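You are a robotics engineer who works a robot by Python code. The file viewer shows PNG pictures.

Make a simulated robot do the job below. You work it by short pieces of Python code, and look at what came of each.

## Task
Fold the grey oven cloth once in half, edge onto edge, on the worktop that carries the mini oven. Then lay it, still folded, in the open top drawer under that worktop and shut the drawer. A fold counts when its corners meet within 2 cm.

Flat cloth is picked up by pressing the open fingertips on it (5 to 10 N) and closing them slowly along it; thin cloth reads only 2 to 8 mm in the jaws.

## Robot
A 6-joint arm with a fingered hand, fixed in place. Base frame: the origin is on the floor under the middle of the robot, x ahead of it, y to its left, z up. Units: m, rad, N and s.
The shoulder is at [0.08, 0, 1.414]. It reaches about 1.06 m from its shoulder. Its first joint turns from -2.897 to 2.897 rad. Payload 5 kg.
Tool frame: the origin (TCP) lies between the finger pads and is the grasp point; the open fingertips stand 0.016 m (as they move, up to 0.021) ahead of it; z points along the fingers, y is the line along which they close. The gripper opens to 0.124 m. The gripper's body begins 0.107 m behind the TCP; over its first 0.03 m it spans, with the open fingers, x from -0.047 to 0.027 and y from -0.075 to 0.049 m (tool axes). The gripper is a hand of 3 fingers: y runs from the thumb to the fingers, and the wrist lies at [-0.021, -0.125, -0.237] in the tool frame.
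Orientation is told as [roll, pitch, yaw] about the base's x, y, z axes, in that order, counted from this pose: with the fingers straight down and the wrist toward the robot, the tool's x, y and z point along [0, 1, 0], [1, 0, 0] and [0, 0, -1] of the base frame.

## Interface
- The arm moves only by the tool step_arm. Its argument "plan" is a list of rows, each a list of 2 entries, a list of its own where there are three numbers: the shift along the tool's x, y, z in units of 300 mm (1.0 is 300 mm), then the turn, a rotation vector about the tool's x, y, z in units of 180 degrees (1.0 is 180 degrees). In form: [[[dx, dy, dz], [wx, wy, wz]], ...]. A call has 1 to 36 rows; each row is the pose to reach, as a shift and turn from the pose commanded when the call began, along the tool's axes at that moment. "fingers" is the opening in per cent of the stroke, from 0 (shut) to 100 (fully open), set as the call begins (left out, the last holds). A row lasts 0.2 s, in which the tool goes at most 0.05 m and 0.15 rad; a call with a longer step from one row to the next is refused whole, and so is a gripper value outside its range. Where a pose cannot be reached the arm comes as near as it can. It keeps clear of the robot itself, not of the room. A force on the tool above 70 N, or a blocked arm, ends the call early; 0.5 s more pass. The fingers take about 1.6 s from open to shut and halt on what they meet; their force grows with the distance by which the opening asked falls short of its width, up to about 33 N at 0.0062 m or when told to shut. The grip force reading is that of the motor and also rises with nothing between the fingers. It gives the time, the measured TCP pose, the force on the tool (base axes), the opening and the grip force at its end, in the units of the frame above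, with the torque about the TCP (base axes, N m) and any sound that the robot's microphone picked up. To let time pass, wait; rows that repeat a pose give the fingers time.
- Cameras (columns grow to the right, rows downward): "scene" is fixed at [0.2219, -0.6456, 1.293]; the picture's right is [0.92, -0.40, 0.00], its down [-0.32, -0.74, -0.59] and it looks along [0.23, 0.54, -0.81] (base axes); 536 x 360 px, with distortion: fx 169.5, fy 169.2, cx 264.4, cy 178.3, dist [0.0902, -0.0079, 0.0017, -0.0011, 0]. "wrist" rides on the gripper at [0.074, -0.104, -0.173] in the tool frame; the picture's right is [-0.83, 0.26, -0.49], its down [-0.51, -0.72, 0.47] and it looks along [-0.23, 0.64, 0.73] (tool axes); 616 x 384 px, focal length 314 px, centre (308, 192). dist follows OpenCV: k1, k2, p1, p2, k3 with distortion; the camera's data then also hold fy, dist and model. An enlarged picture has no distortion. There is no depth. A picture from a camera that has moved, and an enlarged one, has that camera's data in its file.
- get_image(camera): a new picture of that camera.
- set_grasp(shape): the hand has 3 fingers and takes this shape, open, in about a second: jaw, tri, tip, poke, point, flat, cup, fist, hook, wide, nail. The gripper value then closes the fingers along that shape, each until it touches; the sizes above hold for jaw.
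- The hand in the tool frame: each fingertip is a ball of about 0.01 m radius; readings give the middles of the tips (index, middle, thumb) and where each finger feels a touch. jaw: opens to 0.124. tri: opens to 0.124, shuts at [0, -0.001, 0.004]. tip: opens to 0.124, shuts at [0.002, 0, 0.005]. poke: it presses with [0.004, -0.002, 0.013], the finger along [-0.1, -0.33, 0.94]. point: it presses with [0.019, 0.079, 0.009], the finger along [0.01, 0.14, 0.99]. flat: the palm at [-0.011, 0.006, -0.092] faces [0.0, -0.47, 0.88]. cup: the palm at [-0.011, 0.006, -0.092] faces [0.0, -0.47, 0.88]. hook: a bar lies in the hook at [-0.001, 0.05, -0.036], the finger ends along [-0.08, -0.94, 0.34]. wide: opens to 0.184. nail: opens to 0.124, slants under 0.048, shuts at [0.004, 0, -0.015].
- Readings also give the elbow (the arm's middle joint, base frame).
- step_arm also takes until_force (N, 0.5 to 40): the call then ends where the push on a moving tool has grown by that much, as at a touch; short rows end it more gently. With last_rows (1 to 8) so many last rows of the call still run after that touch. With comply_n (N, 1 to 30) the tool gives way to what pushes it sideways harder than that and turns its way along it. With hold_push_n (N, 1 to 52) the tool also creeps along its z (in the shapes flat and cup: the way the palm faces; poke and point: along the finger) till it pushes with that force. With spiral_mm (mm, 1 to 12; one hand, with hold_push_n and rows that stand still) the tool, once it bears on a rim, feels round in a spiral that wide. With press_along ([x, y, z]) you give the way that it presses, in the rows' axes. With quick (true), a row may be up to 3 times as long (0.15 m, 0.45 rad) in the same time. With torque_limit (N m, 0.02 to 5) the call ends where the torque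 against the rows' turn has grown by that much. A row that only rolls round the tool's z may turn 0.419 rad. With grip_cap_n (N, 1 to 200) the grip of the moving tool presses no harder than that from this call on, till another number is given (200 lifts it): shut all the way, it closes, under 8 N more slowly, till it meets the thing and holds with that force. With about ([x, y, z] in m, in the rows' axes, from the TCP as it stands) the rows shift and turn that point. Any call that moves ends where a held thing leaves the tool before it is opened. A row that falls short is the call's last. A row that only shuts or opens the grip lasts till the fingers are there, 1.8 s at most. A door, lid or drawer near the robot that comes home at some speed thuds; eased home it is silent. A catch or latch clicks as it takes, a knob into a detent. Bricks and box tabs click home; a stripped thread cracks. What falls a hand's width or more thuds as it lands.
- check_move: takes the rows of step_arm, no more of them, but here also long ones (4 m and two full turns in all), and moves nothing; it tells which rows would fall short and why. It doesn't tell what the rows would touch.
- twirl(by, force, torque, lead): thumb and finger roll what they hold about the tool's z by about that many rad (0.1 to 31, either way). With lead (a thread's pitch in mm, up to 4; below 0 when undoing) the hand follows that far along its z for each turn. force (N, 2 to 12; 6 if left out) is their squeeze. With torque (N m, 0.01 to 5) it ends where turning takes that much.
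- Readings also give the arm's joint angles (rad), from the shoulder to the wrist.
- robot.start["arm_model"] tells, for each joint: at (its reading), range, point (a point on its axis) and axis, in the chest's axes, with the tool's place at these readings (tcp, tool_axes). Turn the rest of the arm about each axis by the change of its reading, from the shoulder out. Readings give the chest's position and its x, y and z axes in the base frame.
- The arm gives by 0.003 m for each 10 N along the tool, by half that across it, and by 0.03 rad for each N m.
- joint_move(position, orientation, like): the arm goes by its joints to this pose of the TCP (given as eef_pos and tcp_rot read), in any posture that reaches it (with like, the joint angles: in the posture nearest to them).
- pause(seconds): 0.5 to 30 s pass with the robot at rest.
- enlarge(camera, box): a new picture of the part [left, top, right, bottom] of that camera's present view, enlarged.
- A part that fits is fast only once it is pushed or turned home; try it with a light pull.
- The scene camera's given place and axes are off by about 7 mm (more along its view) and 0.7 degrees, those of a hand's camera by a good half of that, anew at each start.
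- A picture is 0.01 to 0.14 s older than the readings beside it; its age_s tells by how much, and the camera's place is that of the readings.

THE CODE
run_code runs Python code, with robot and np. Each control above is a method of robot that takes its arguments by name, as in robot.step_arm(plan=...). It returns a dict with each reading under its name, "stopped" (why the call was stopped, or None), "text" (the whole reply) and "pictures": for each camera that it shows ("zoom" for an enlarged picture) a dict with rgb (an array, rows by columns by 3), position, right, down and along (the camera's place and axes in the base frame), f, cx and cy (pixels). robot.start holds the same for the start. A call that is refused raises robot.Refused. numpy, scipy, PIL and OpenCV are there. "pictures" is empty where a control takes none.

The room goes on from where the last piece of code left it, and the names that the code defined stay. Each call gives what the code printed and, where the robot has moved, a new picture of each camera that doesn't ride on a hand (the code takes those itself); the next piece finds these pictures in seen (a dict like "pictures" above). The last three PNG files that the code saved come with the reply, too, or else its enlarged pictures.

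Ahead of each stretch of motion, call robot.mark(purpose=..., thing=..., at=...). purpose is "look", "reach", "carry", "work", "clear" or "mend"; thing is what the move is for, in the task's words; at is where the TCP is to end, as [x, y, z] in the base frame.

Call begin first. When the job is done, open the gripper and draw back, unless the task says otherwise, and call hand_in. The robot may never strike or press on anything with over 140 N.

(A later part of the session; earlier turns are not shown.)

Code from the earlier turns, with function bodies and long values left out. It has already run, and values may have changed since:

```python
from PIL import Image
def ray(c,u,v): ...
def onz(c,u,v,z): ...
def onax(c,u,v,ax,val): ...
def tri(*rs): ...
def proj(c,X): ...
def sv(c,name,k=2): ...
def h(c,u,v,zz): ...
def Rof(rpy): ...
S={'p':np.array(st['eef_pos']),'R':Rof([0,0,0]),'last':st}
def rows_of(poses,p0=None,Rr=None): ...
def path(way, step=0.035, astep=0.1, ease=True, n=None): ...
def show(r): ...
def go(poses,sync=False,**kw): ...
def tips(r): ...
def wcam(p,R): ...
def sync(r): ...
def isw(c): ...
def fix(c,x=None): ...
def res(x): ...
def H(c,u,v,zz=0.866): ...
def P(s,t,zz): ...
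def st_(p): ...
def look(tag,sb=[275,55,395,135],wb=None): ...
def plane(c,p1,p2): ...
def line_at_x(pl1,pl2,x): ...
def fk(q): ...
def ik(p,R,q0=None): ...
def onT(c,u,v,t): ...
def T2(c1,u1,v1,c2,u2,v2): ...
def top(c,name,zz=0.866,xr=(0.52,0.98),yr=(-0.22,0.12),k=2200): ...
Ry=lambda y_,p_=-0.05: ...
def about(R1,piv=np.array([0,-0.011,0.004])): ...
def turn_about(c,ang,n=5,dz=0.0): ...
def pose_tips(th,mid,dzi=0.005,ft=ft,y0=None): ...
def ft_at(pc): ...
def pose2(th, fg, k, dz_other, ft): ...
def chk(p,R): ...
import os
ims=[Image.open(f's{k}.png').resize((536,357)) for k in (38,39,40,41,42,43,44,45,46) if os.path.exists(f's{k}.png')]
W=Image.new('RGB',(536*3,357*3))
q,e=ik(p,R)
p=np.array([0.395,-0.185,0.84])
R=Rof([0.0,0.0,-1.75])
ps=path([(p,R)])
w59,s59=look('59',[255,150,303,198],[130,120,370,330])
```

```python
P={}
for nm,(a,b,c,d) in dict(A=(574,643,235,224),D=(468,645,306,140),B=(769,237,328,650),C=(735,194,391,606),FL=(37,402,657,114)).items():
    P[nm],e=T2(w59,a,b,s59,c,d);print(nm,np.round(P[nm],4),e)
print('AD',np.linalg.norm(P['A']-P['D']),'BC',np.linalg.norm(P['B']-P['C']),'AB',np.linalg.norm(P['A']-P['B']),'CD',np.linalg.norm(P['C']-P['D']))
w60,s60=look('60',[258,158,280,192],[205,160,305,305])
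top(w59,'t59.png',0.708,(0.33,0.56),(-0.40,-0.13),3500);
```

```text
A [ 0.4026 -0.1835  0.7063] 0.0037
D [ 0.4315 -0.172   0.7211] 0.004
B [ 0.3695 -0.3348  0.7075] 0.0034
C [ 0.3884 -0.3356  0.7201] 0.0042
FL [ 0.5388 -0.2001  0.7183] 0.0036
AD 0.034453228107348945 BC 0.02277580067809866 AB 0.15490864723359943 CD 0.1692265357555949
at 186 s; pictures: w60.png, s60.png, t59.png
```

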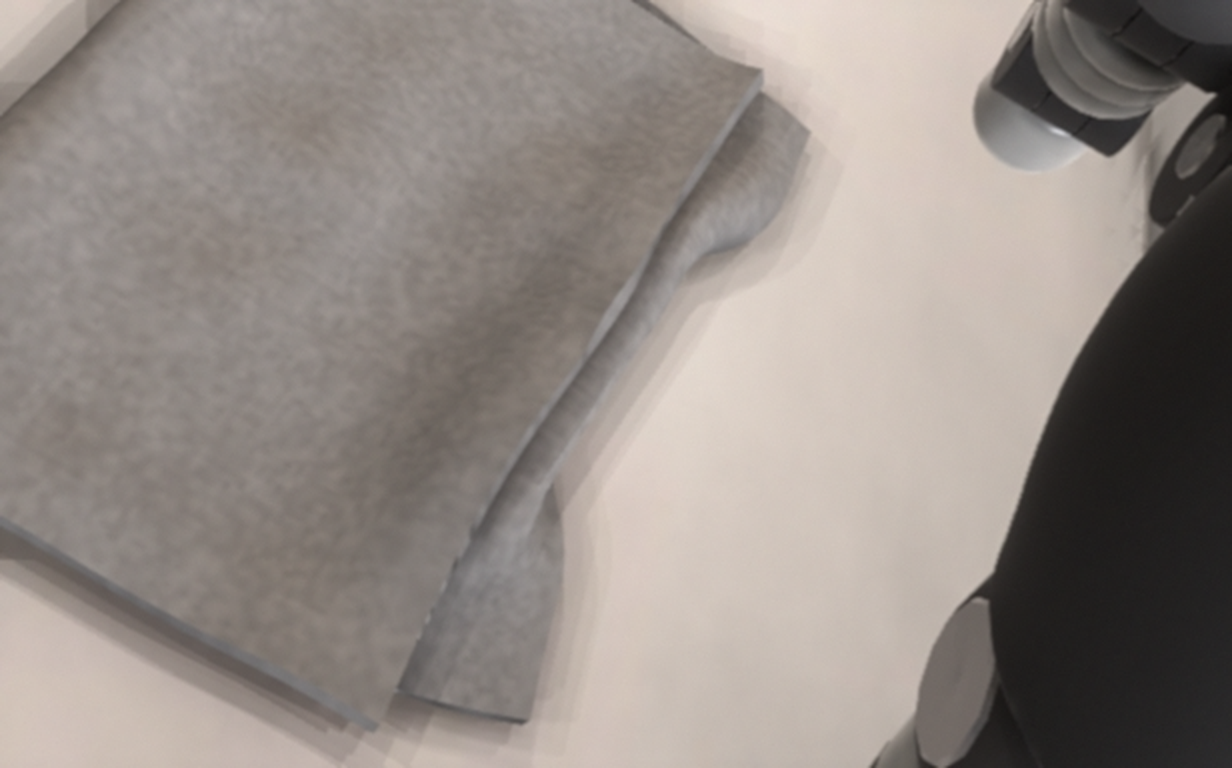

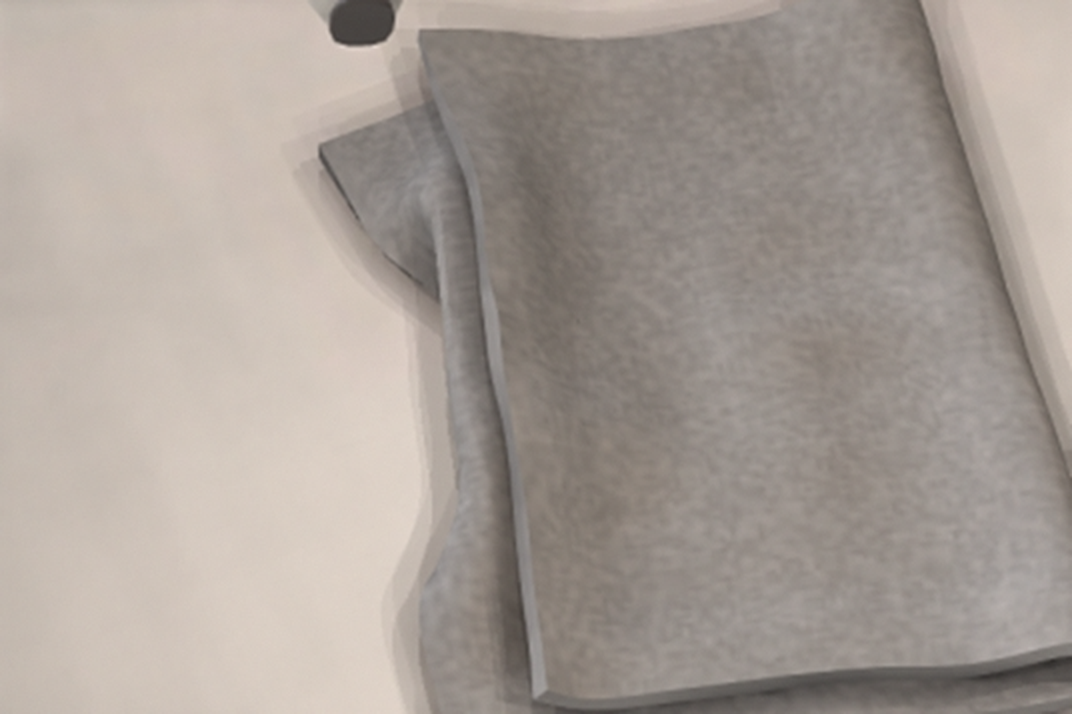

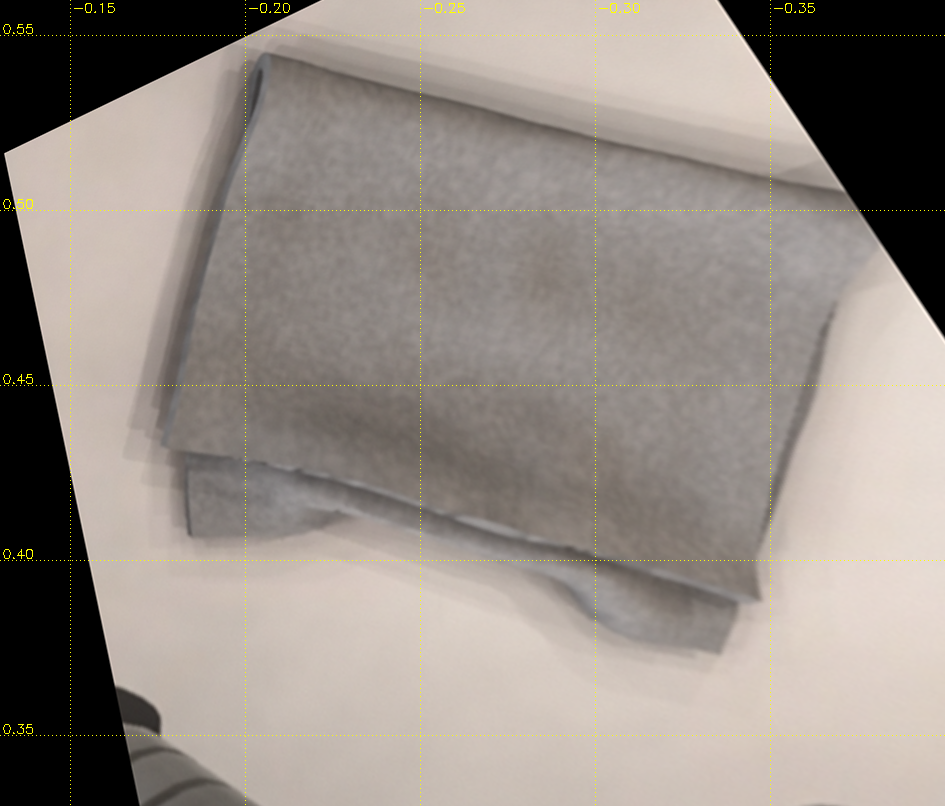

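```python
def two(th,ix,z,roll=0.08,pitch=-0.006):
    th=np.array(th);ix=np.array(ix);d=ix-th;yaw=np.arctan2(d[1],d[0]);L=np.linalg.norm(d)
    return np.r_[(th+ix)/2,z],Rof([roll,pitch,yaw]),48+(L-0.0805)/(0.14-0.0805)*52
p,R,pc=two((0.4105,-0.204),(0.382,-0.312),0.738);p[:2]+=(-0.0005,-0.0005)
print(p,pc)
ps=path([(p+np.array([0,0.015,0.035]),R),(p,R)],n=7)
print(robot.check_move(plan=rows_of(ps))['text'])
robot.mark(purpose='mend',thing='grey oven cloth',at=[float(p[0]),float(p[1]),0.722])
r=go(ps,fingers=float(round(pc)))
print(np.round(tips(r),4))
w61,s61=look('61',[255,150,303,198],[190,160,380,384])
```

```text
[ 0.3957 -0.2585  0.738 ] 75.26472315349608
every row is in reach
fingertips at the last pose, as now bent (base frame): [[0.379, -0.326, 0.736], [0.382, -0.249, 0.793], [0.415, -0.188, 0.736]]
{'stopped': None, 'clock': 190.2, 'eef_pos': [0.3958, -0.2577, 0.7382], 'tcp_rot': [0.078, -0.004, -1.828], 'wrist_force': [0.1, -0.3, 0.8], 'moment': [0.03, -0.04, 0.04], 'grip_width': 0.0922, 'finger_force': 0.0, 'shape': 'tip', 'fingertips': [[-0.0003, 0.0555, 0.0054], [-0.0123, -0.006, -0.0564], [0.0005, -0.0567, 0.0041]], 'joint angles': [0.384, -0.178, 0.0, 1.789, -0.639, -1.463, 1.492], 'elbow': [0.0478, 0.0127, 0.9955], "joints allow a turn about the tool's z of": [1.047, -3.316]}
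[[ 0.3818 -0.3114  0.733 ]
 [ 0.3813 -0.2474  0.7934]
 [ 0.411  -0.2031  0.7339]]
at 190 s; pictures: scene, w61.png, s61.png
```

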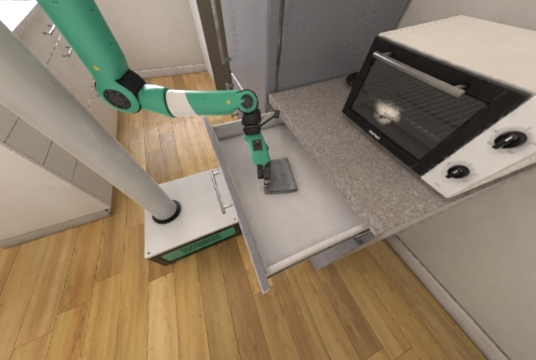

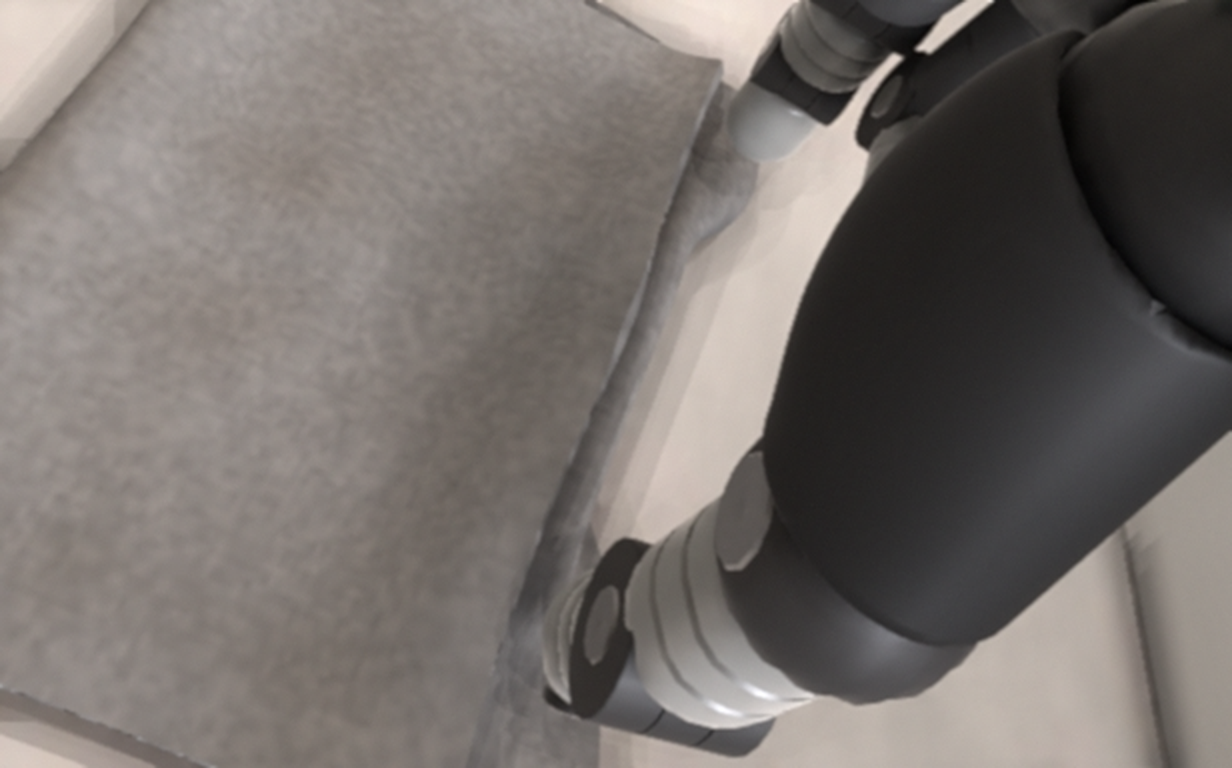

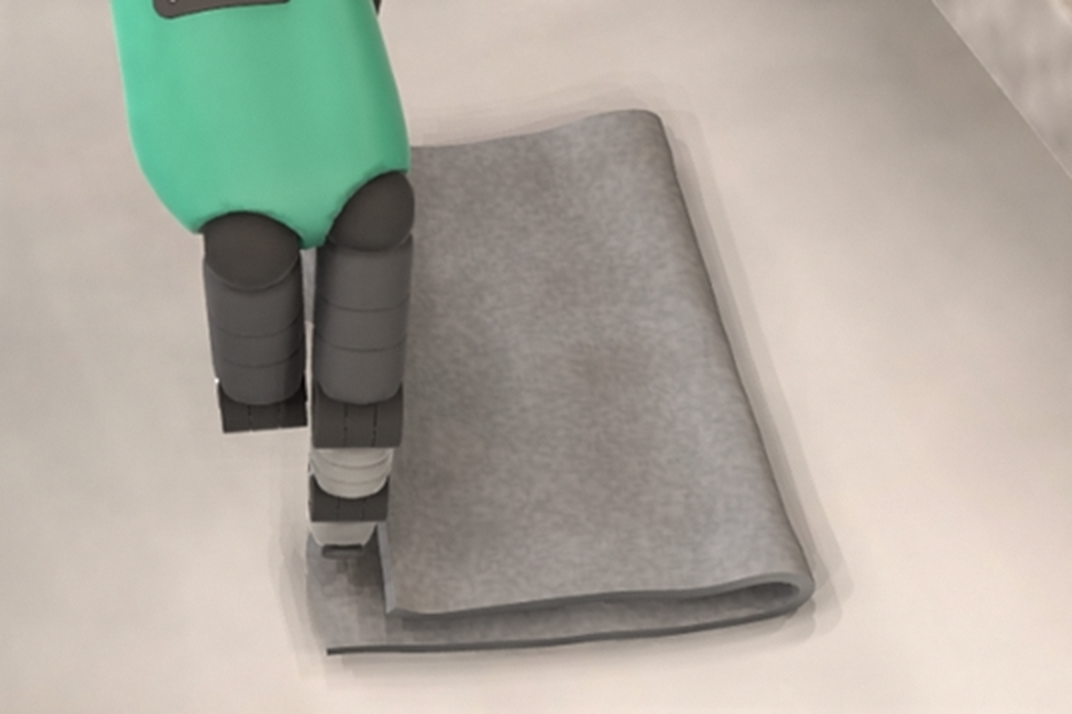

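```python
yaw=-1.829;R=Rof([0.08,-0.011,yaw]);p0=S['p'].copy()
ps=[(p0+np.array([0,0,-d]),R) for d in (0.006,0.011,0.014,0.016,0.018,0.020)]
r=go(ps,until_force=4.5)
print(np.round(tips(r),4))
w62,s62=look('62',[255,150,303,198],[190,160,380,384])
```

```text
{'stopped': "stopped in row 6: the force on the tool changed by as much as was asked; the commanded pose now lies on the row's line, as far along as the tool got", 'clock': 192.1, 'eef_pos': [0.3963, -0.2587, 0.723], 'tcp_rot': [0.077, -0.011, -1.828], 'wrist_force': [-0.2, 0.7, 2.5], 'moment': [0.11, -0.04, -0.02], 'grip_width': 0.0922, 'finger_force': 0.1, 'shape': 'tip', 'fingertips': [[-0.0003, 0.0555, 0.0054], [-0.0132, -0.0043, -0.0576], [0.0005, -0.0567, 0.0041]], 'joint angles': [0.382, -0.175, 0.0, 1.738, -0.648, -1.426, 1.522], 'elbow': [0.0502, 0.0124, 0.9981], "joints allow a turn about the tool's z of": [1.222, -3.491], 'stopped in row 6': "the force on the tool changed by as much as was asked; the commanded pose now lies on the row's line, as far along as the tool got"}
[[ 0.3823 -0.3125  0.7182]
 [ 0.3805 -0.2495  0.7794]
 [ 0.4115 -0.2041  0.7183]]
at 192 s; pictures: scene, w62.png, s62.png
```

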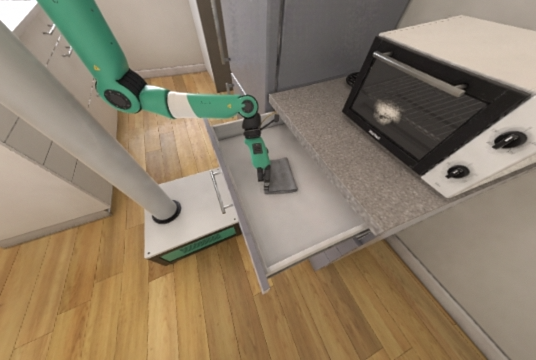

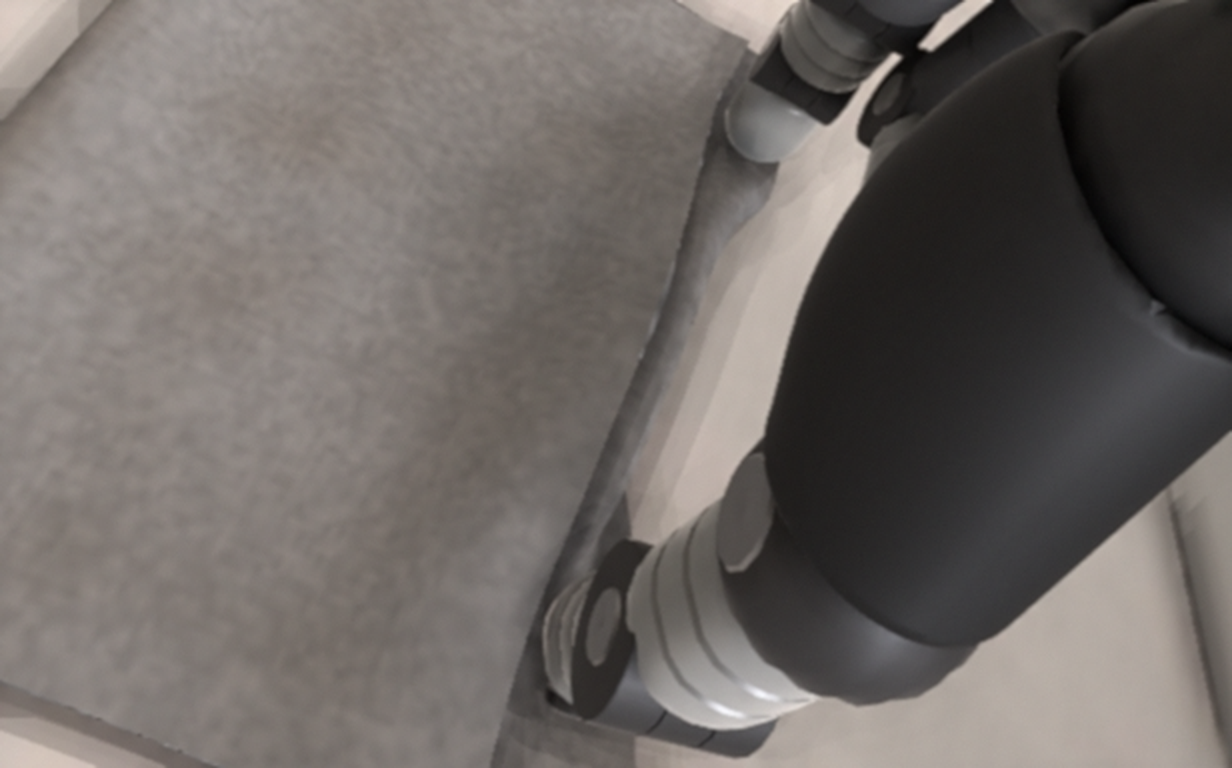

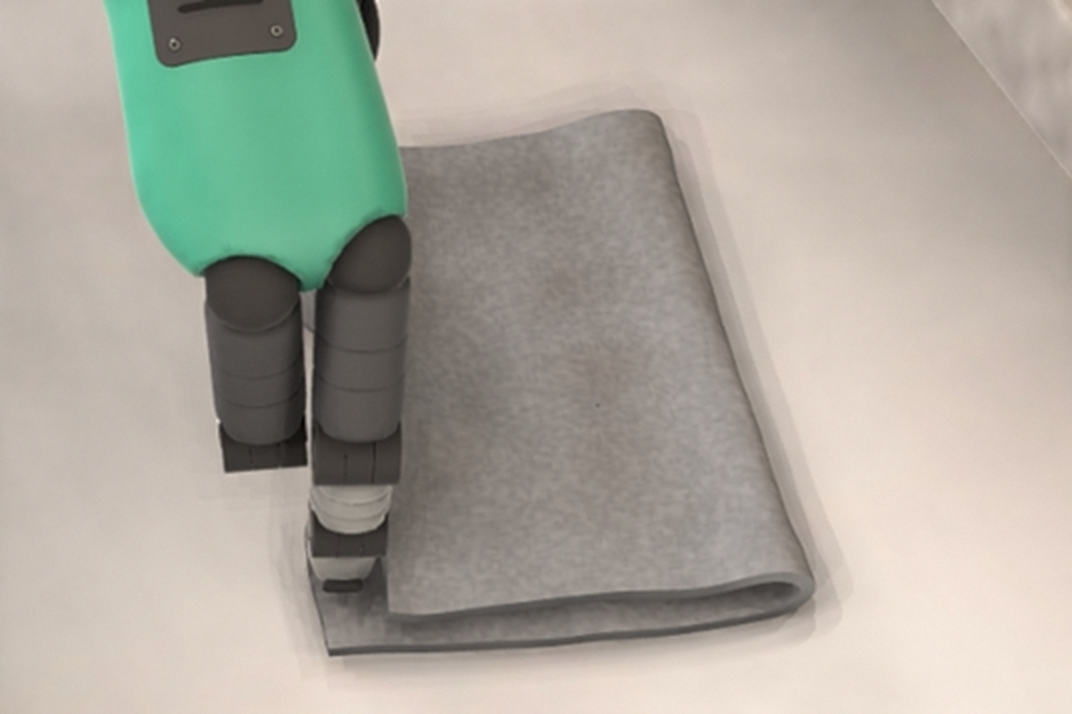

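```python
pts=dict(A=(0.406,-0.168,0.709),D=(0.432,-0.168,0.715),B=(0.369,-0.338,0.709),C=(0.388,-0.338,0.715))
for p in [(0.385,-0.24,0.765),(0.38,-0.23,0.775),(0.375,-0.235,0.77),(0.38,-0.22,0.79)]:
    c=wcam(np.array(p),Rof([0.04,0,-1.83]))
    print(p,{k:np.round(2*proj(c,v)) for k,v in pts.items()},ik(np.array(p),Rof([0.04,0,-1.83]))[0].round(2))
```

```text
(0.385, -0.24, 0.765) {'A': array([483., 762.]), 'D': array([407., 755.]), 'B': array([608., 371.]), 'C': array([578., 353.])} [ 0.35 -0.2   0.    1.88 -0.64 -1.58  1.46]
(0.38, -0.23, 0.775) {'A': array([465., 728.]), 'D': array([392., 720.]), 'B': array([591., 362.]), 'C': array([562., 345.])} [ 0.32 -0.22  0.    1.93 -0.64 -1.61  1.46]
(0.375, -0.235, 0.77) {'A': array([452., 743.]), 'D': array([374., 735.]), 'B': array([586., 362.]), 'C': array([556., 344.])} [ 0.34 -0.23  0.    1.92 -0.64 -1.59  1.46]
(0.38, -0.22, 0.79) {'A': array([458., 701.]), 'D': array([390., 691.]), 'B': array([581., 362.]), 'C': array([553., 345.])} [ 0.29 -0.22  0.    1.97 -0.65 -1.66  1.46]
at 192 s; pictures: none, as the robot has not moved
```

```python
p0=S['p'].copy();y0=-1.828;pt=-0.011
v=np.array([0.255,0.967,0])
ps=[]
for u,dz,dp in ((0.2,-0.0009,0.003),(0.55,-0.0013,0.005),(0.85,-0.0017,0.007),(1,-0.002,0.008),(1,-0.002,0.008),(1,-0.002,0.008)):
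    ps.append((p0+v*0.006*u+np.array([0,0,dz]),Rof([0.077,pt+dp,y0+0.01*u])))
Rl=Rof([0.05,0,-1.82])
ps+=[(ps[-1][0]+np.array([-0.001,0,0.02]),ps[-1][1]),(np.array([0.39,-0.243,0.77]),Rl),(np.array([0.382,-0.23,0.792]),Rl)]
print(robot.check_move(plan=rows_of(ps))['text'])
robot.mark(purpose='mend',thing='grey oven cloth',at=ps[-1][0].tolist())
r=go(ps,fingers=100,hold_push_n=5.5)
print(np.round(tips(r),4))
w63,s63=look('63',[255,150,303,198],[120,130,360,384])
```

```text
every row is in reach
fingertips at the last pose, as now bent (base frame): [[0.369, -0.283, 0.786], [0.367, -0.221, 0.847], [0.396, -0.174, 0.787]]
{'stopped': None, 'clock': 194.4, 'eef_pos': [0.3824, -0.2293, 0.776], 'tcp_rot': [0.057, -0.009, -1.818], 'wrist_force': [0.1, 0.0, 0.5], 'moment': [0.0, -0.02, -0.02], 'grip_width': 0.1197, 'finger_force': 0.2, 'shape': 'tip', 'fingertips': [[0.0006, 0.0712, 0.0029], [-0.0132, -0.0043, -0.0576], [-0.0004, -0.072, 0.0026]], 'joint angles': [0.316, -0.227, 0.0, 1.932, -0.648, -1.59, 1.47], 'elbow': [0.0304, 0.0169, 0.9999], "joints allow a turn about the tool's z of": [0.698, -0.175]}
[[ 0.3657 -0.2985  0.7738]
 [ 0.3676 -0.2206  0.8327]
 [ 0.3998 -0.1595  0.7727]]
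at 194 s; pictures: scene, w63.png, s63.png
```

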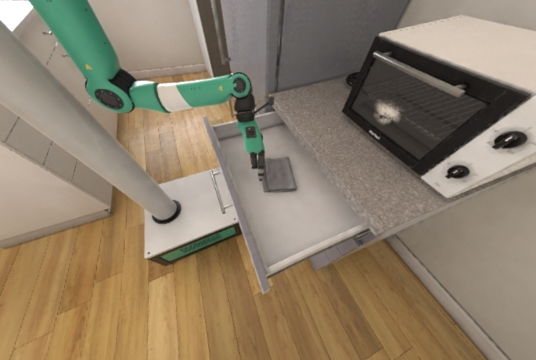

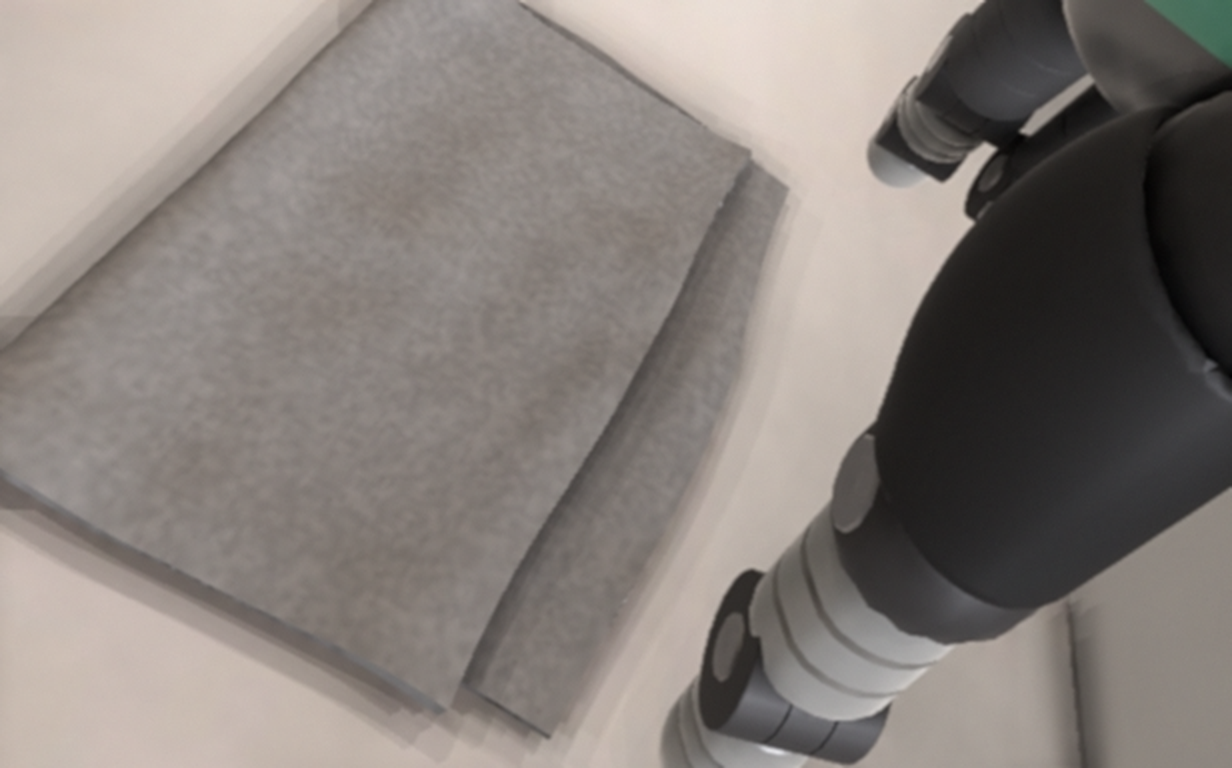

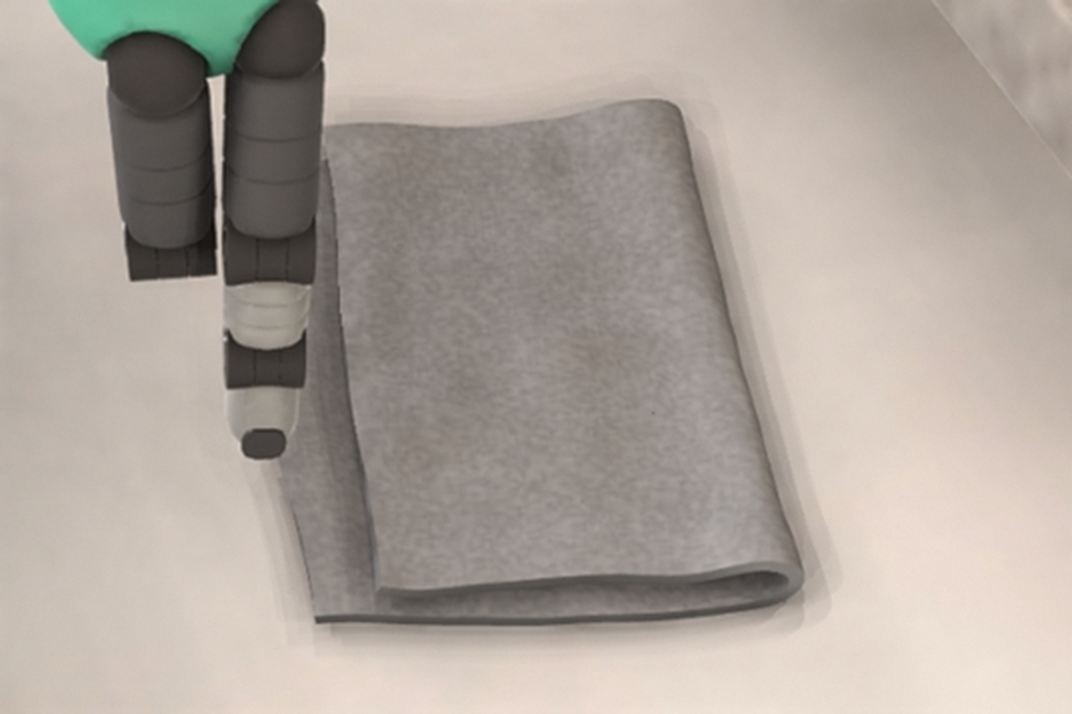

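```python
P={}
for nm,(a,b,c,d) in dict(B=(789,189,316,620),C=(751,149,378,587),D=(444,712,327,125)).items():
    P[nm],e=T2(w63,a,b,s63,c,d);print(nm,np.round(P[nm],4),e)
for nm,(a,b,z) in dict(A=(550,736,0.709),B=(789,189,0.709),C=(751,149,0.719),D=(444,712,0.719)).items(): print(nm,np.round(H(w63,a,b,z),4))
w64=robot.get_image(camera='wrist')['pictures']['wrist']
top(w64,'t64.png',0.709,(0.33,0.56),(-0.40,-0.13),3500);
s64=robot.enlarge(camera='scene',box=[264,178,300,196])['pictures']['zoom'];sv(s64,'s64.png')
```

```text
B [ 0.3698 -0.3243  0.7068] 0.0029
C [ 0.3877 -0.3269  0.7172] 0.0035
D [ 0.4406 -0.1635  0.7155] 0.0025
A [ 0.4191 -0.1627  0.709 ]
B [ 0.3733 -0.3238  0.709 ]
C [ 0.3914 -0.3269  0.719 ]
D [ 0.4433 -0.1644  0.719 ]
at 194 s; pictures: t64.png, s64.png
```

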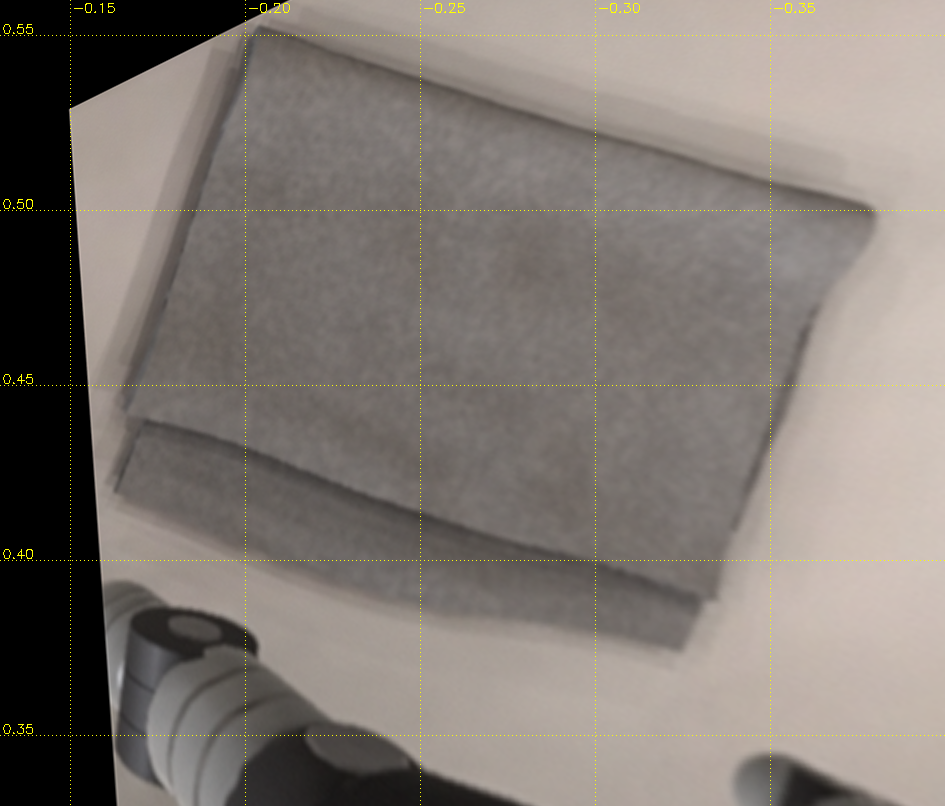

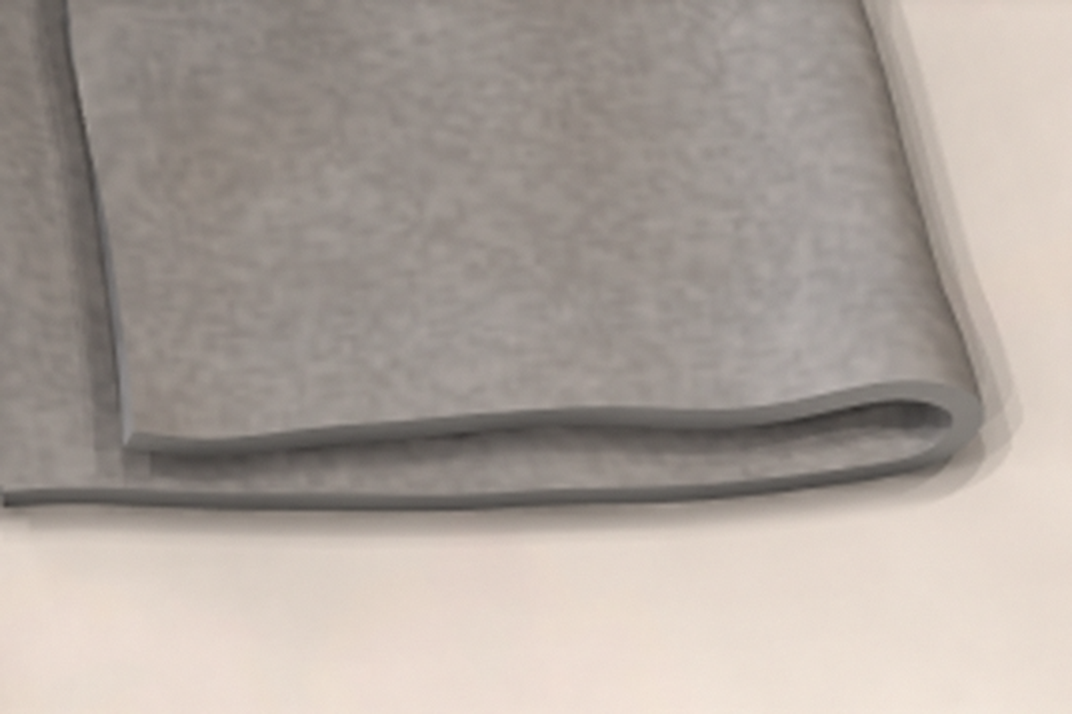

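```python
B0=np.array([0.371,-0.324]);U=np.array([0.957,-0.29]);V=np.array([0.29,0.957])
pt=lambda u,v:B0+u*U+v*V
pin=pt(-0.001,0.05);dr=pt(0.034,0.149)
p,R,pc=two(dr,pin,0.742,roll=0.08,pitch=0.025)
pc-=1
print(pin,dr,p,pc)
ps=path([(p+np.array([-0.004,0,0.015]),R),(p,R)],n=6)
print(robot.check_move(plan=rows_of(ps))['text'],wcam(p-np.array([0,0,0.02]),R)['position'])
robot.mark(purpose='mend',thing='grey oven cloth',at=[float(p[0]),float(p[1]),0.724])
r=go(ps,fingers=float(round(pc)))
print(np.round(tips(r),4))
w65,s65=look('65',[255,150,303,198],[150,130,400,384])
```

```text
[ 0.3845 -0.2759] [ 0.4467 -0.1913] [ 0.4156 -0.2336  0.742 ] 68.41358614022653
every row is in reach
fingertips at the last pose, as now bent (base frame): [[0.375, -0.29, 0.736], [0.404, -0.221, 0.798], [0.459, -0.175, 0.742]] [ 0.5231 -0.1883  0.903 ]
{'stopped': None, 'clock': 196.1, 'eef_pos': [0.4157, -0.2332, 0.7419], 'tcp_rot': [0.072, 0.028, -2.208], 'wrist_force': [0.3, -1.0, 0.2], 'moment': [0.02, 0.0, -0.03], 'grip_width': 0.0841, 'finger_force': 0.1, 'shape': 'tip', 'fingertips': [[-0.0004, 0.0478, 0.005], [-0.0138, -0.0053, -0.0574], [-0.0005, -0.0528, 0.0042]], 'joint angles': [0.298, -0.042, 0.0, 1.674, -0.613, -1.759, 1.855], 'elbow': [0.1008, -0.0093, 0.9974], "joints allow a turn about the tool's z of": [0.524, -0.873]}
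[[ 0.3873 -0.2715  0.7355]
 [ 0.4035 -0.2196  0.7983]
 [ 0.447  -0.1906  0.7392]]
at 196 s; pictures: scene, w65.png, s65.png
```

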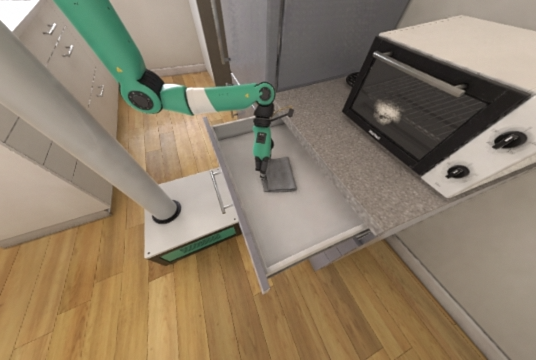

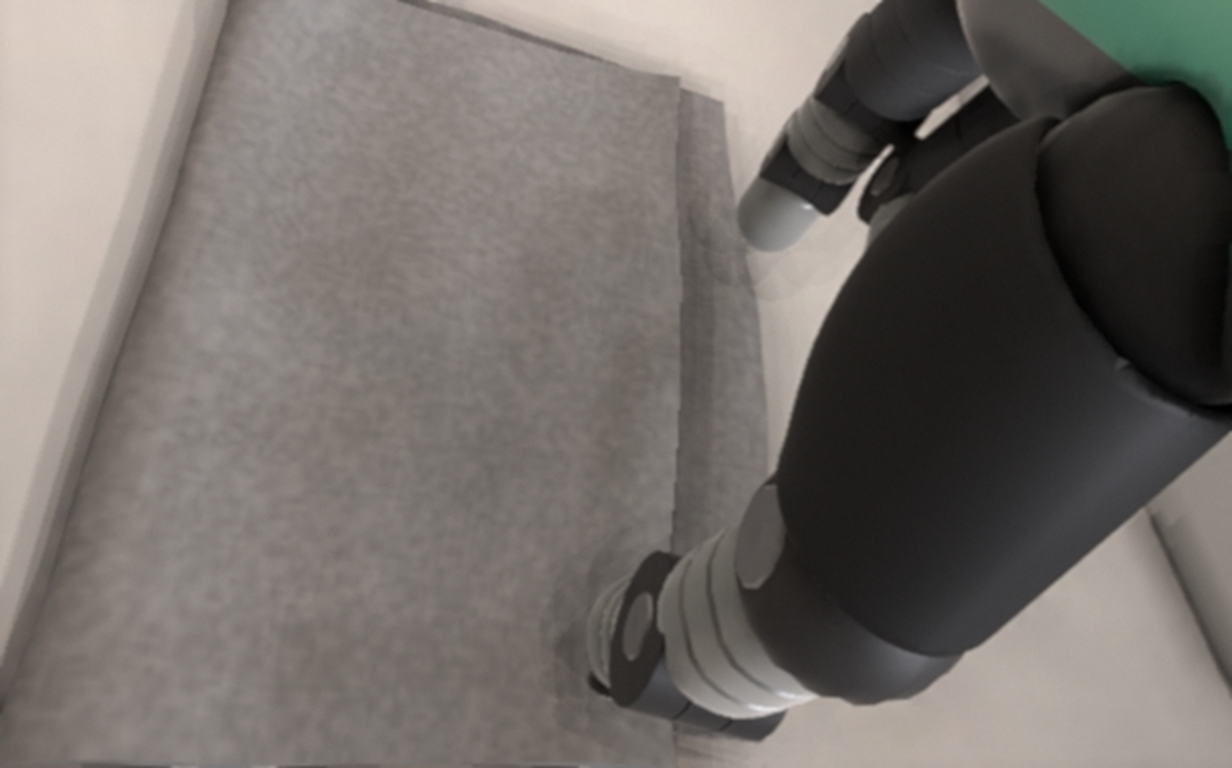

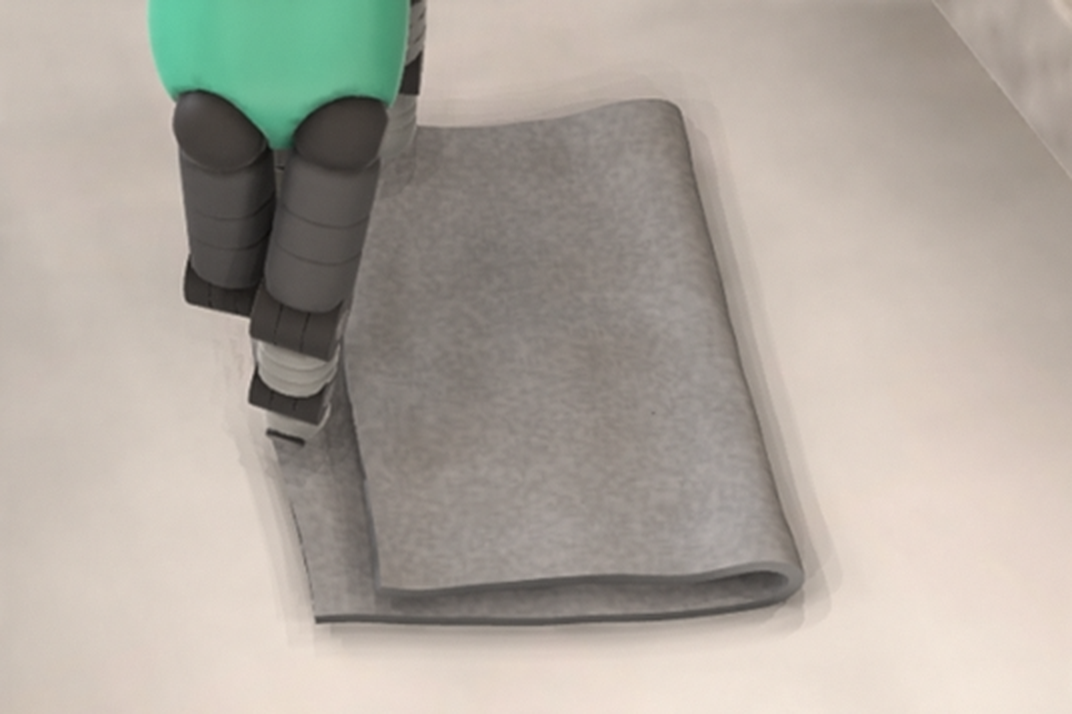

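```python
t=tips(r)
print(2*proj(fix(w65),t[0]),2*proj(fix(w65),[0.385,-0.275,0.709]),2*proj(fix(w65),[0.4467,-0.191,0.718]))
R=S['R'];p0=S['p'].copy()
ps=[(p0+np.array([0.0003,-0.0003,-d]),R) for d in (0.006,0.011,0.014,0.016,0.018,0.020,0.022)]
r=go(ps,until_force=4.0)
print(np.round(tips(r),4))
w66,s66=look('66',[255,150,303,198],[150,130,400,384])
```

```text
[778.2001 221.5892] [735.6734 253.0674] [620.7055 637.2322]
{'stopped': "stopped in row 7: the force on the tool changed by as much as was asked; the commanded pose now lies on the row's line, as far along as the tool got", 'clock': 198.1, 'eef_pos': [0.4165, -0.2333, 0.7238], 'tcp_rot': [0.072, 0.03, -2.206], 'wrist_force': [0.1, -0.2, 1.4], 'moment': [0.04, 0.01, 0.01], 'grip_width': 0.081, 'finger_force': 0.0, 'shape': 'tip', 'fingertips': [[-0.0008, 0.0523, 0.0053], [-0.0137, -0.0038, -0.0571], [-0.0002, -0.0537, 0.0023]], 'joint angles': [0.298, -0.037, 0.0, 1.62, -0.607, -1.717, 1.883], 'elbow': [0.1043, -0.0046, 0.9975], "joints allow a turn about the tool's z of": [0.698, -0.873], 'stopped in row 7': "the force on the tool changed by as much as was asked; the commanded pose now lies on the row's line, as far along as the tool got"}
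[[ 0.3852 -0.275   0.7169]
 [ 0.4035 -0.221   0.7799]
 [ 0.4484 -0.19    0.7231]]
at 198 s; pictures: scene, w66.png, s66.png
```

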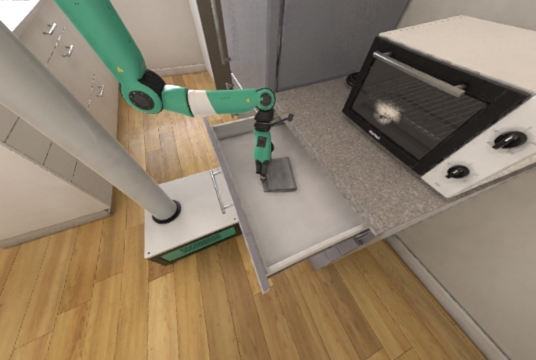

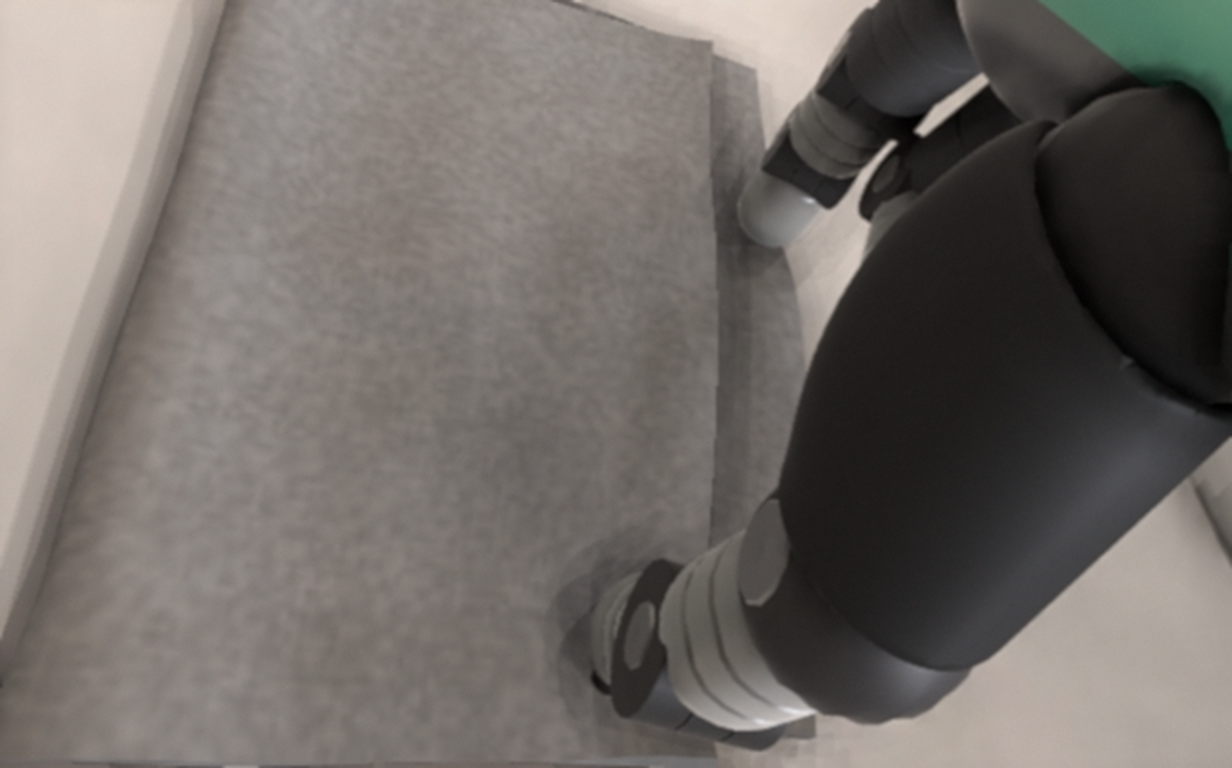

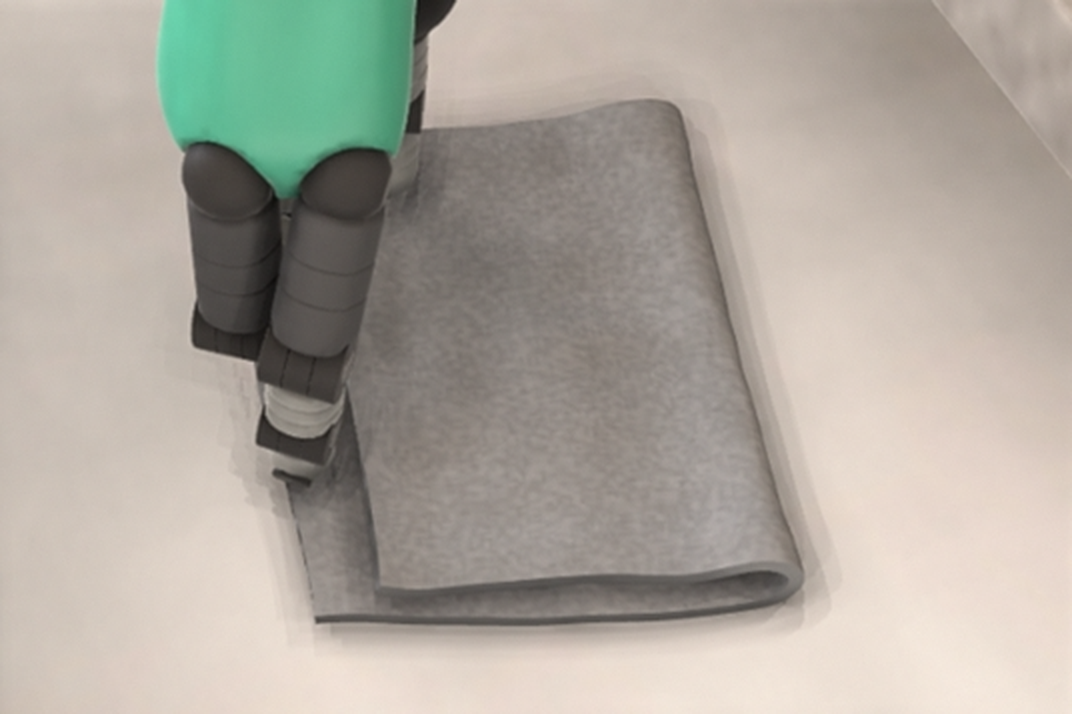

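```python
R=Rof([0.072,0.038,-2.206]);p=S['p']+np.array([0,0,-0.0005])
r=go([(p,R)]*4,hold_push_n=5)
print(np.round(tips(r),4))
```

```text
{'stopped': None, 'clock': 199.4, 'eef_pos': [0.4162, -0.2335, 0.7237], 'tcp_rot': [0.08, 0.038, -2.206], 'wrist_force': [0.0, 0.0, 5.9], 'mean force': [0.05, 0.07, 5.48], 'moment': [-0.1, 0.06, 0.0], 'grip_width': 0.0671, 'finger_force': 4.8, 'shape': 'tip', 'fingertips': [[0.0009, 0.0417, 0.0053], [-0.0127, -0.0052, -0.0608], [0.0009, -0.0434, 0.004]], 'joint angles': [0.302, -0.042, 0.0, 1.627, -0.604, -1.709, 1.885], 'elbow': [0.1001, -0.0064, 0.9986], "joints allow a turn about the tool's z of": [0.698, -0.873]}
[[ 0.3927 -0.2677  0.7169]
 [ 0.4038 -0.2207  0.7834]
 [ 0.443  -0.1992  0.7214]]
at 200 s; pictures: scene
```

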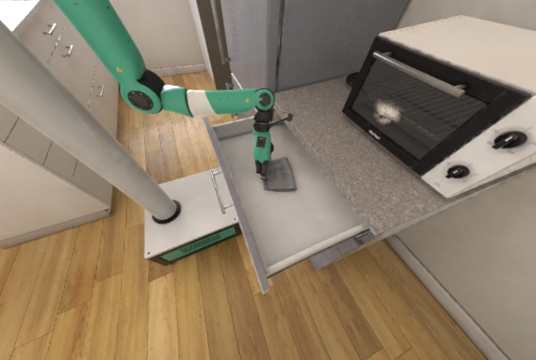

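```python
w67,s67=look('67',[255,150,303,198],[150,130,400,384])
print(r['text'])
```

```text
clock: 199.4
eef_pos: [0.4162, -0.2335, 0.7237]
tcp_rot: [0.08, 0.038, -2.206]
wrist_force: [0.0, 0.0, 5.9]
mean force: [0.05, 0.07, 5.48]
moment: [-0.1, 0.06, 0.0]
grip_width: 0.0671
finger_force: 4.8
shape: tip
fingertips: [[0.0009, 0.0417, 0.0053], [-0.0127, -0.0052, -0.0608], [0.0009, -0.0434, 0.004]]
joint angles: [0.302, -0.042, 0.0, 1.627, -0.604, -1.709, 1.885]
elbow: [0.1001, -0.0064, 0.9986]
joints allow a turn about the tool's z of: [0.698, -0.873]
chest position: [-0.0006, -0.0008, 1.4135]
chest axes: [[1.0, -0.0002, 0.0001], [0.0002, 1.0, 0.0], [-0.0001, 0.0, 1.0]]
at 200 s; pictures: w67.png, s67.png
```

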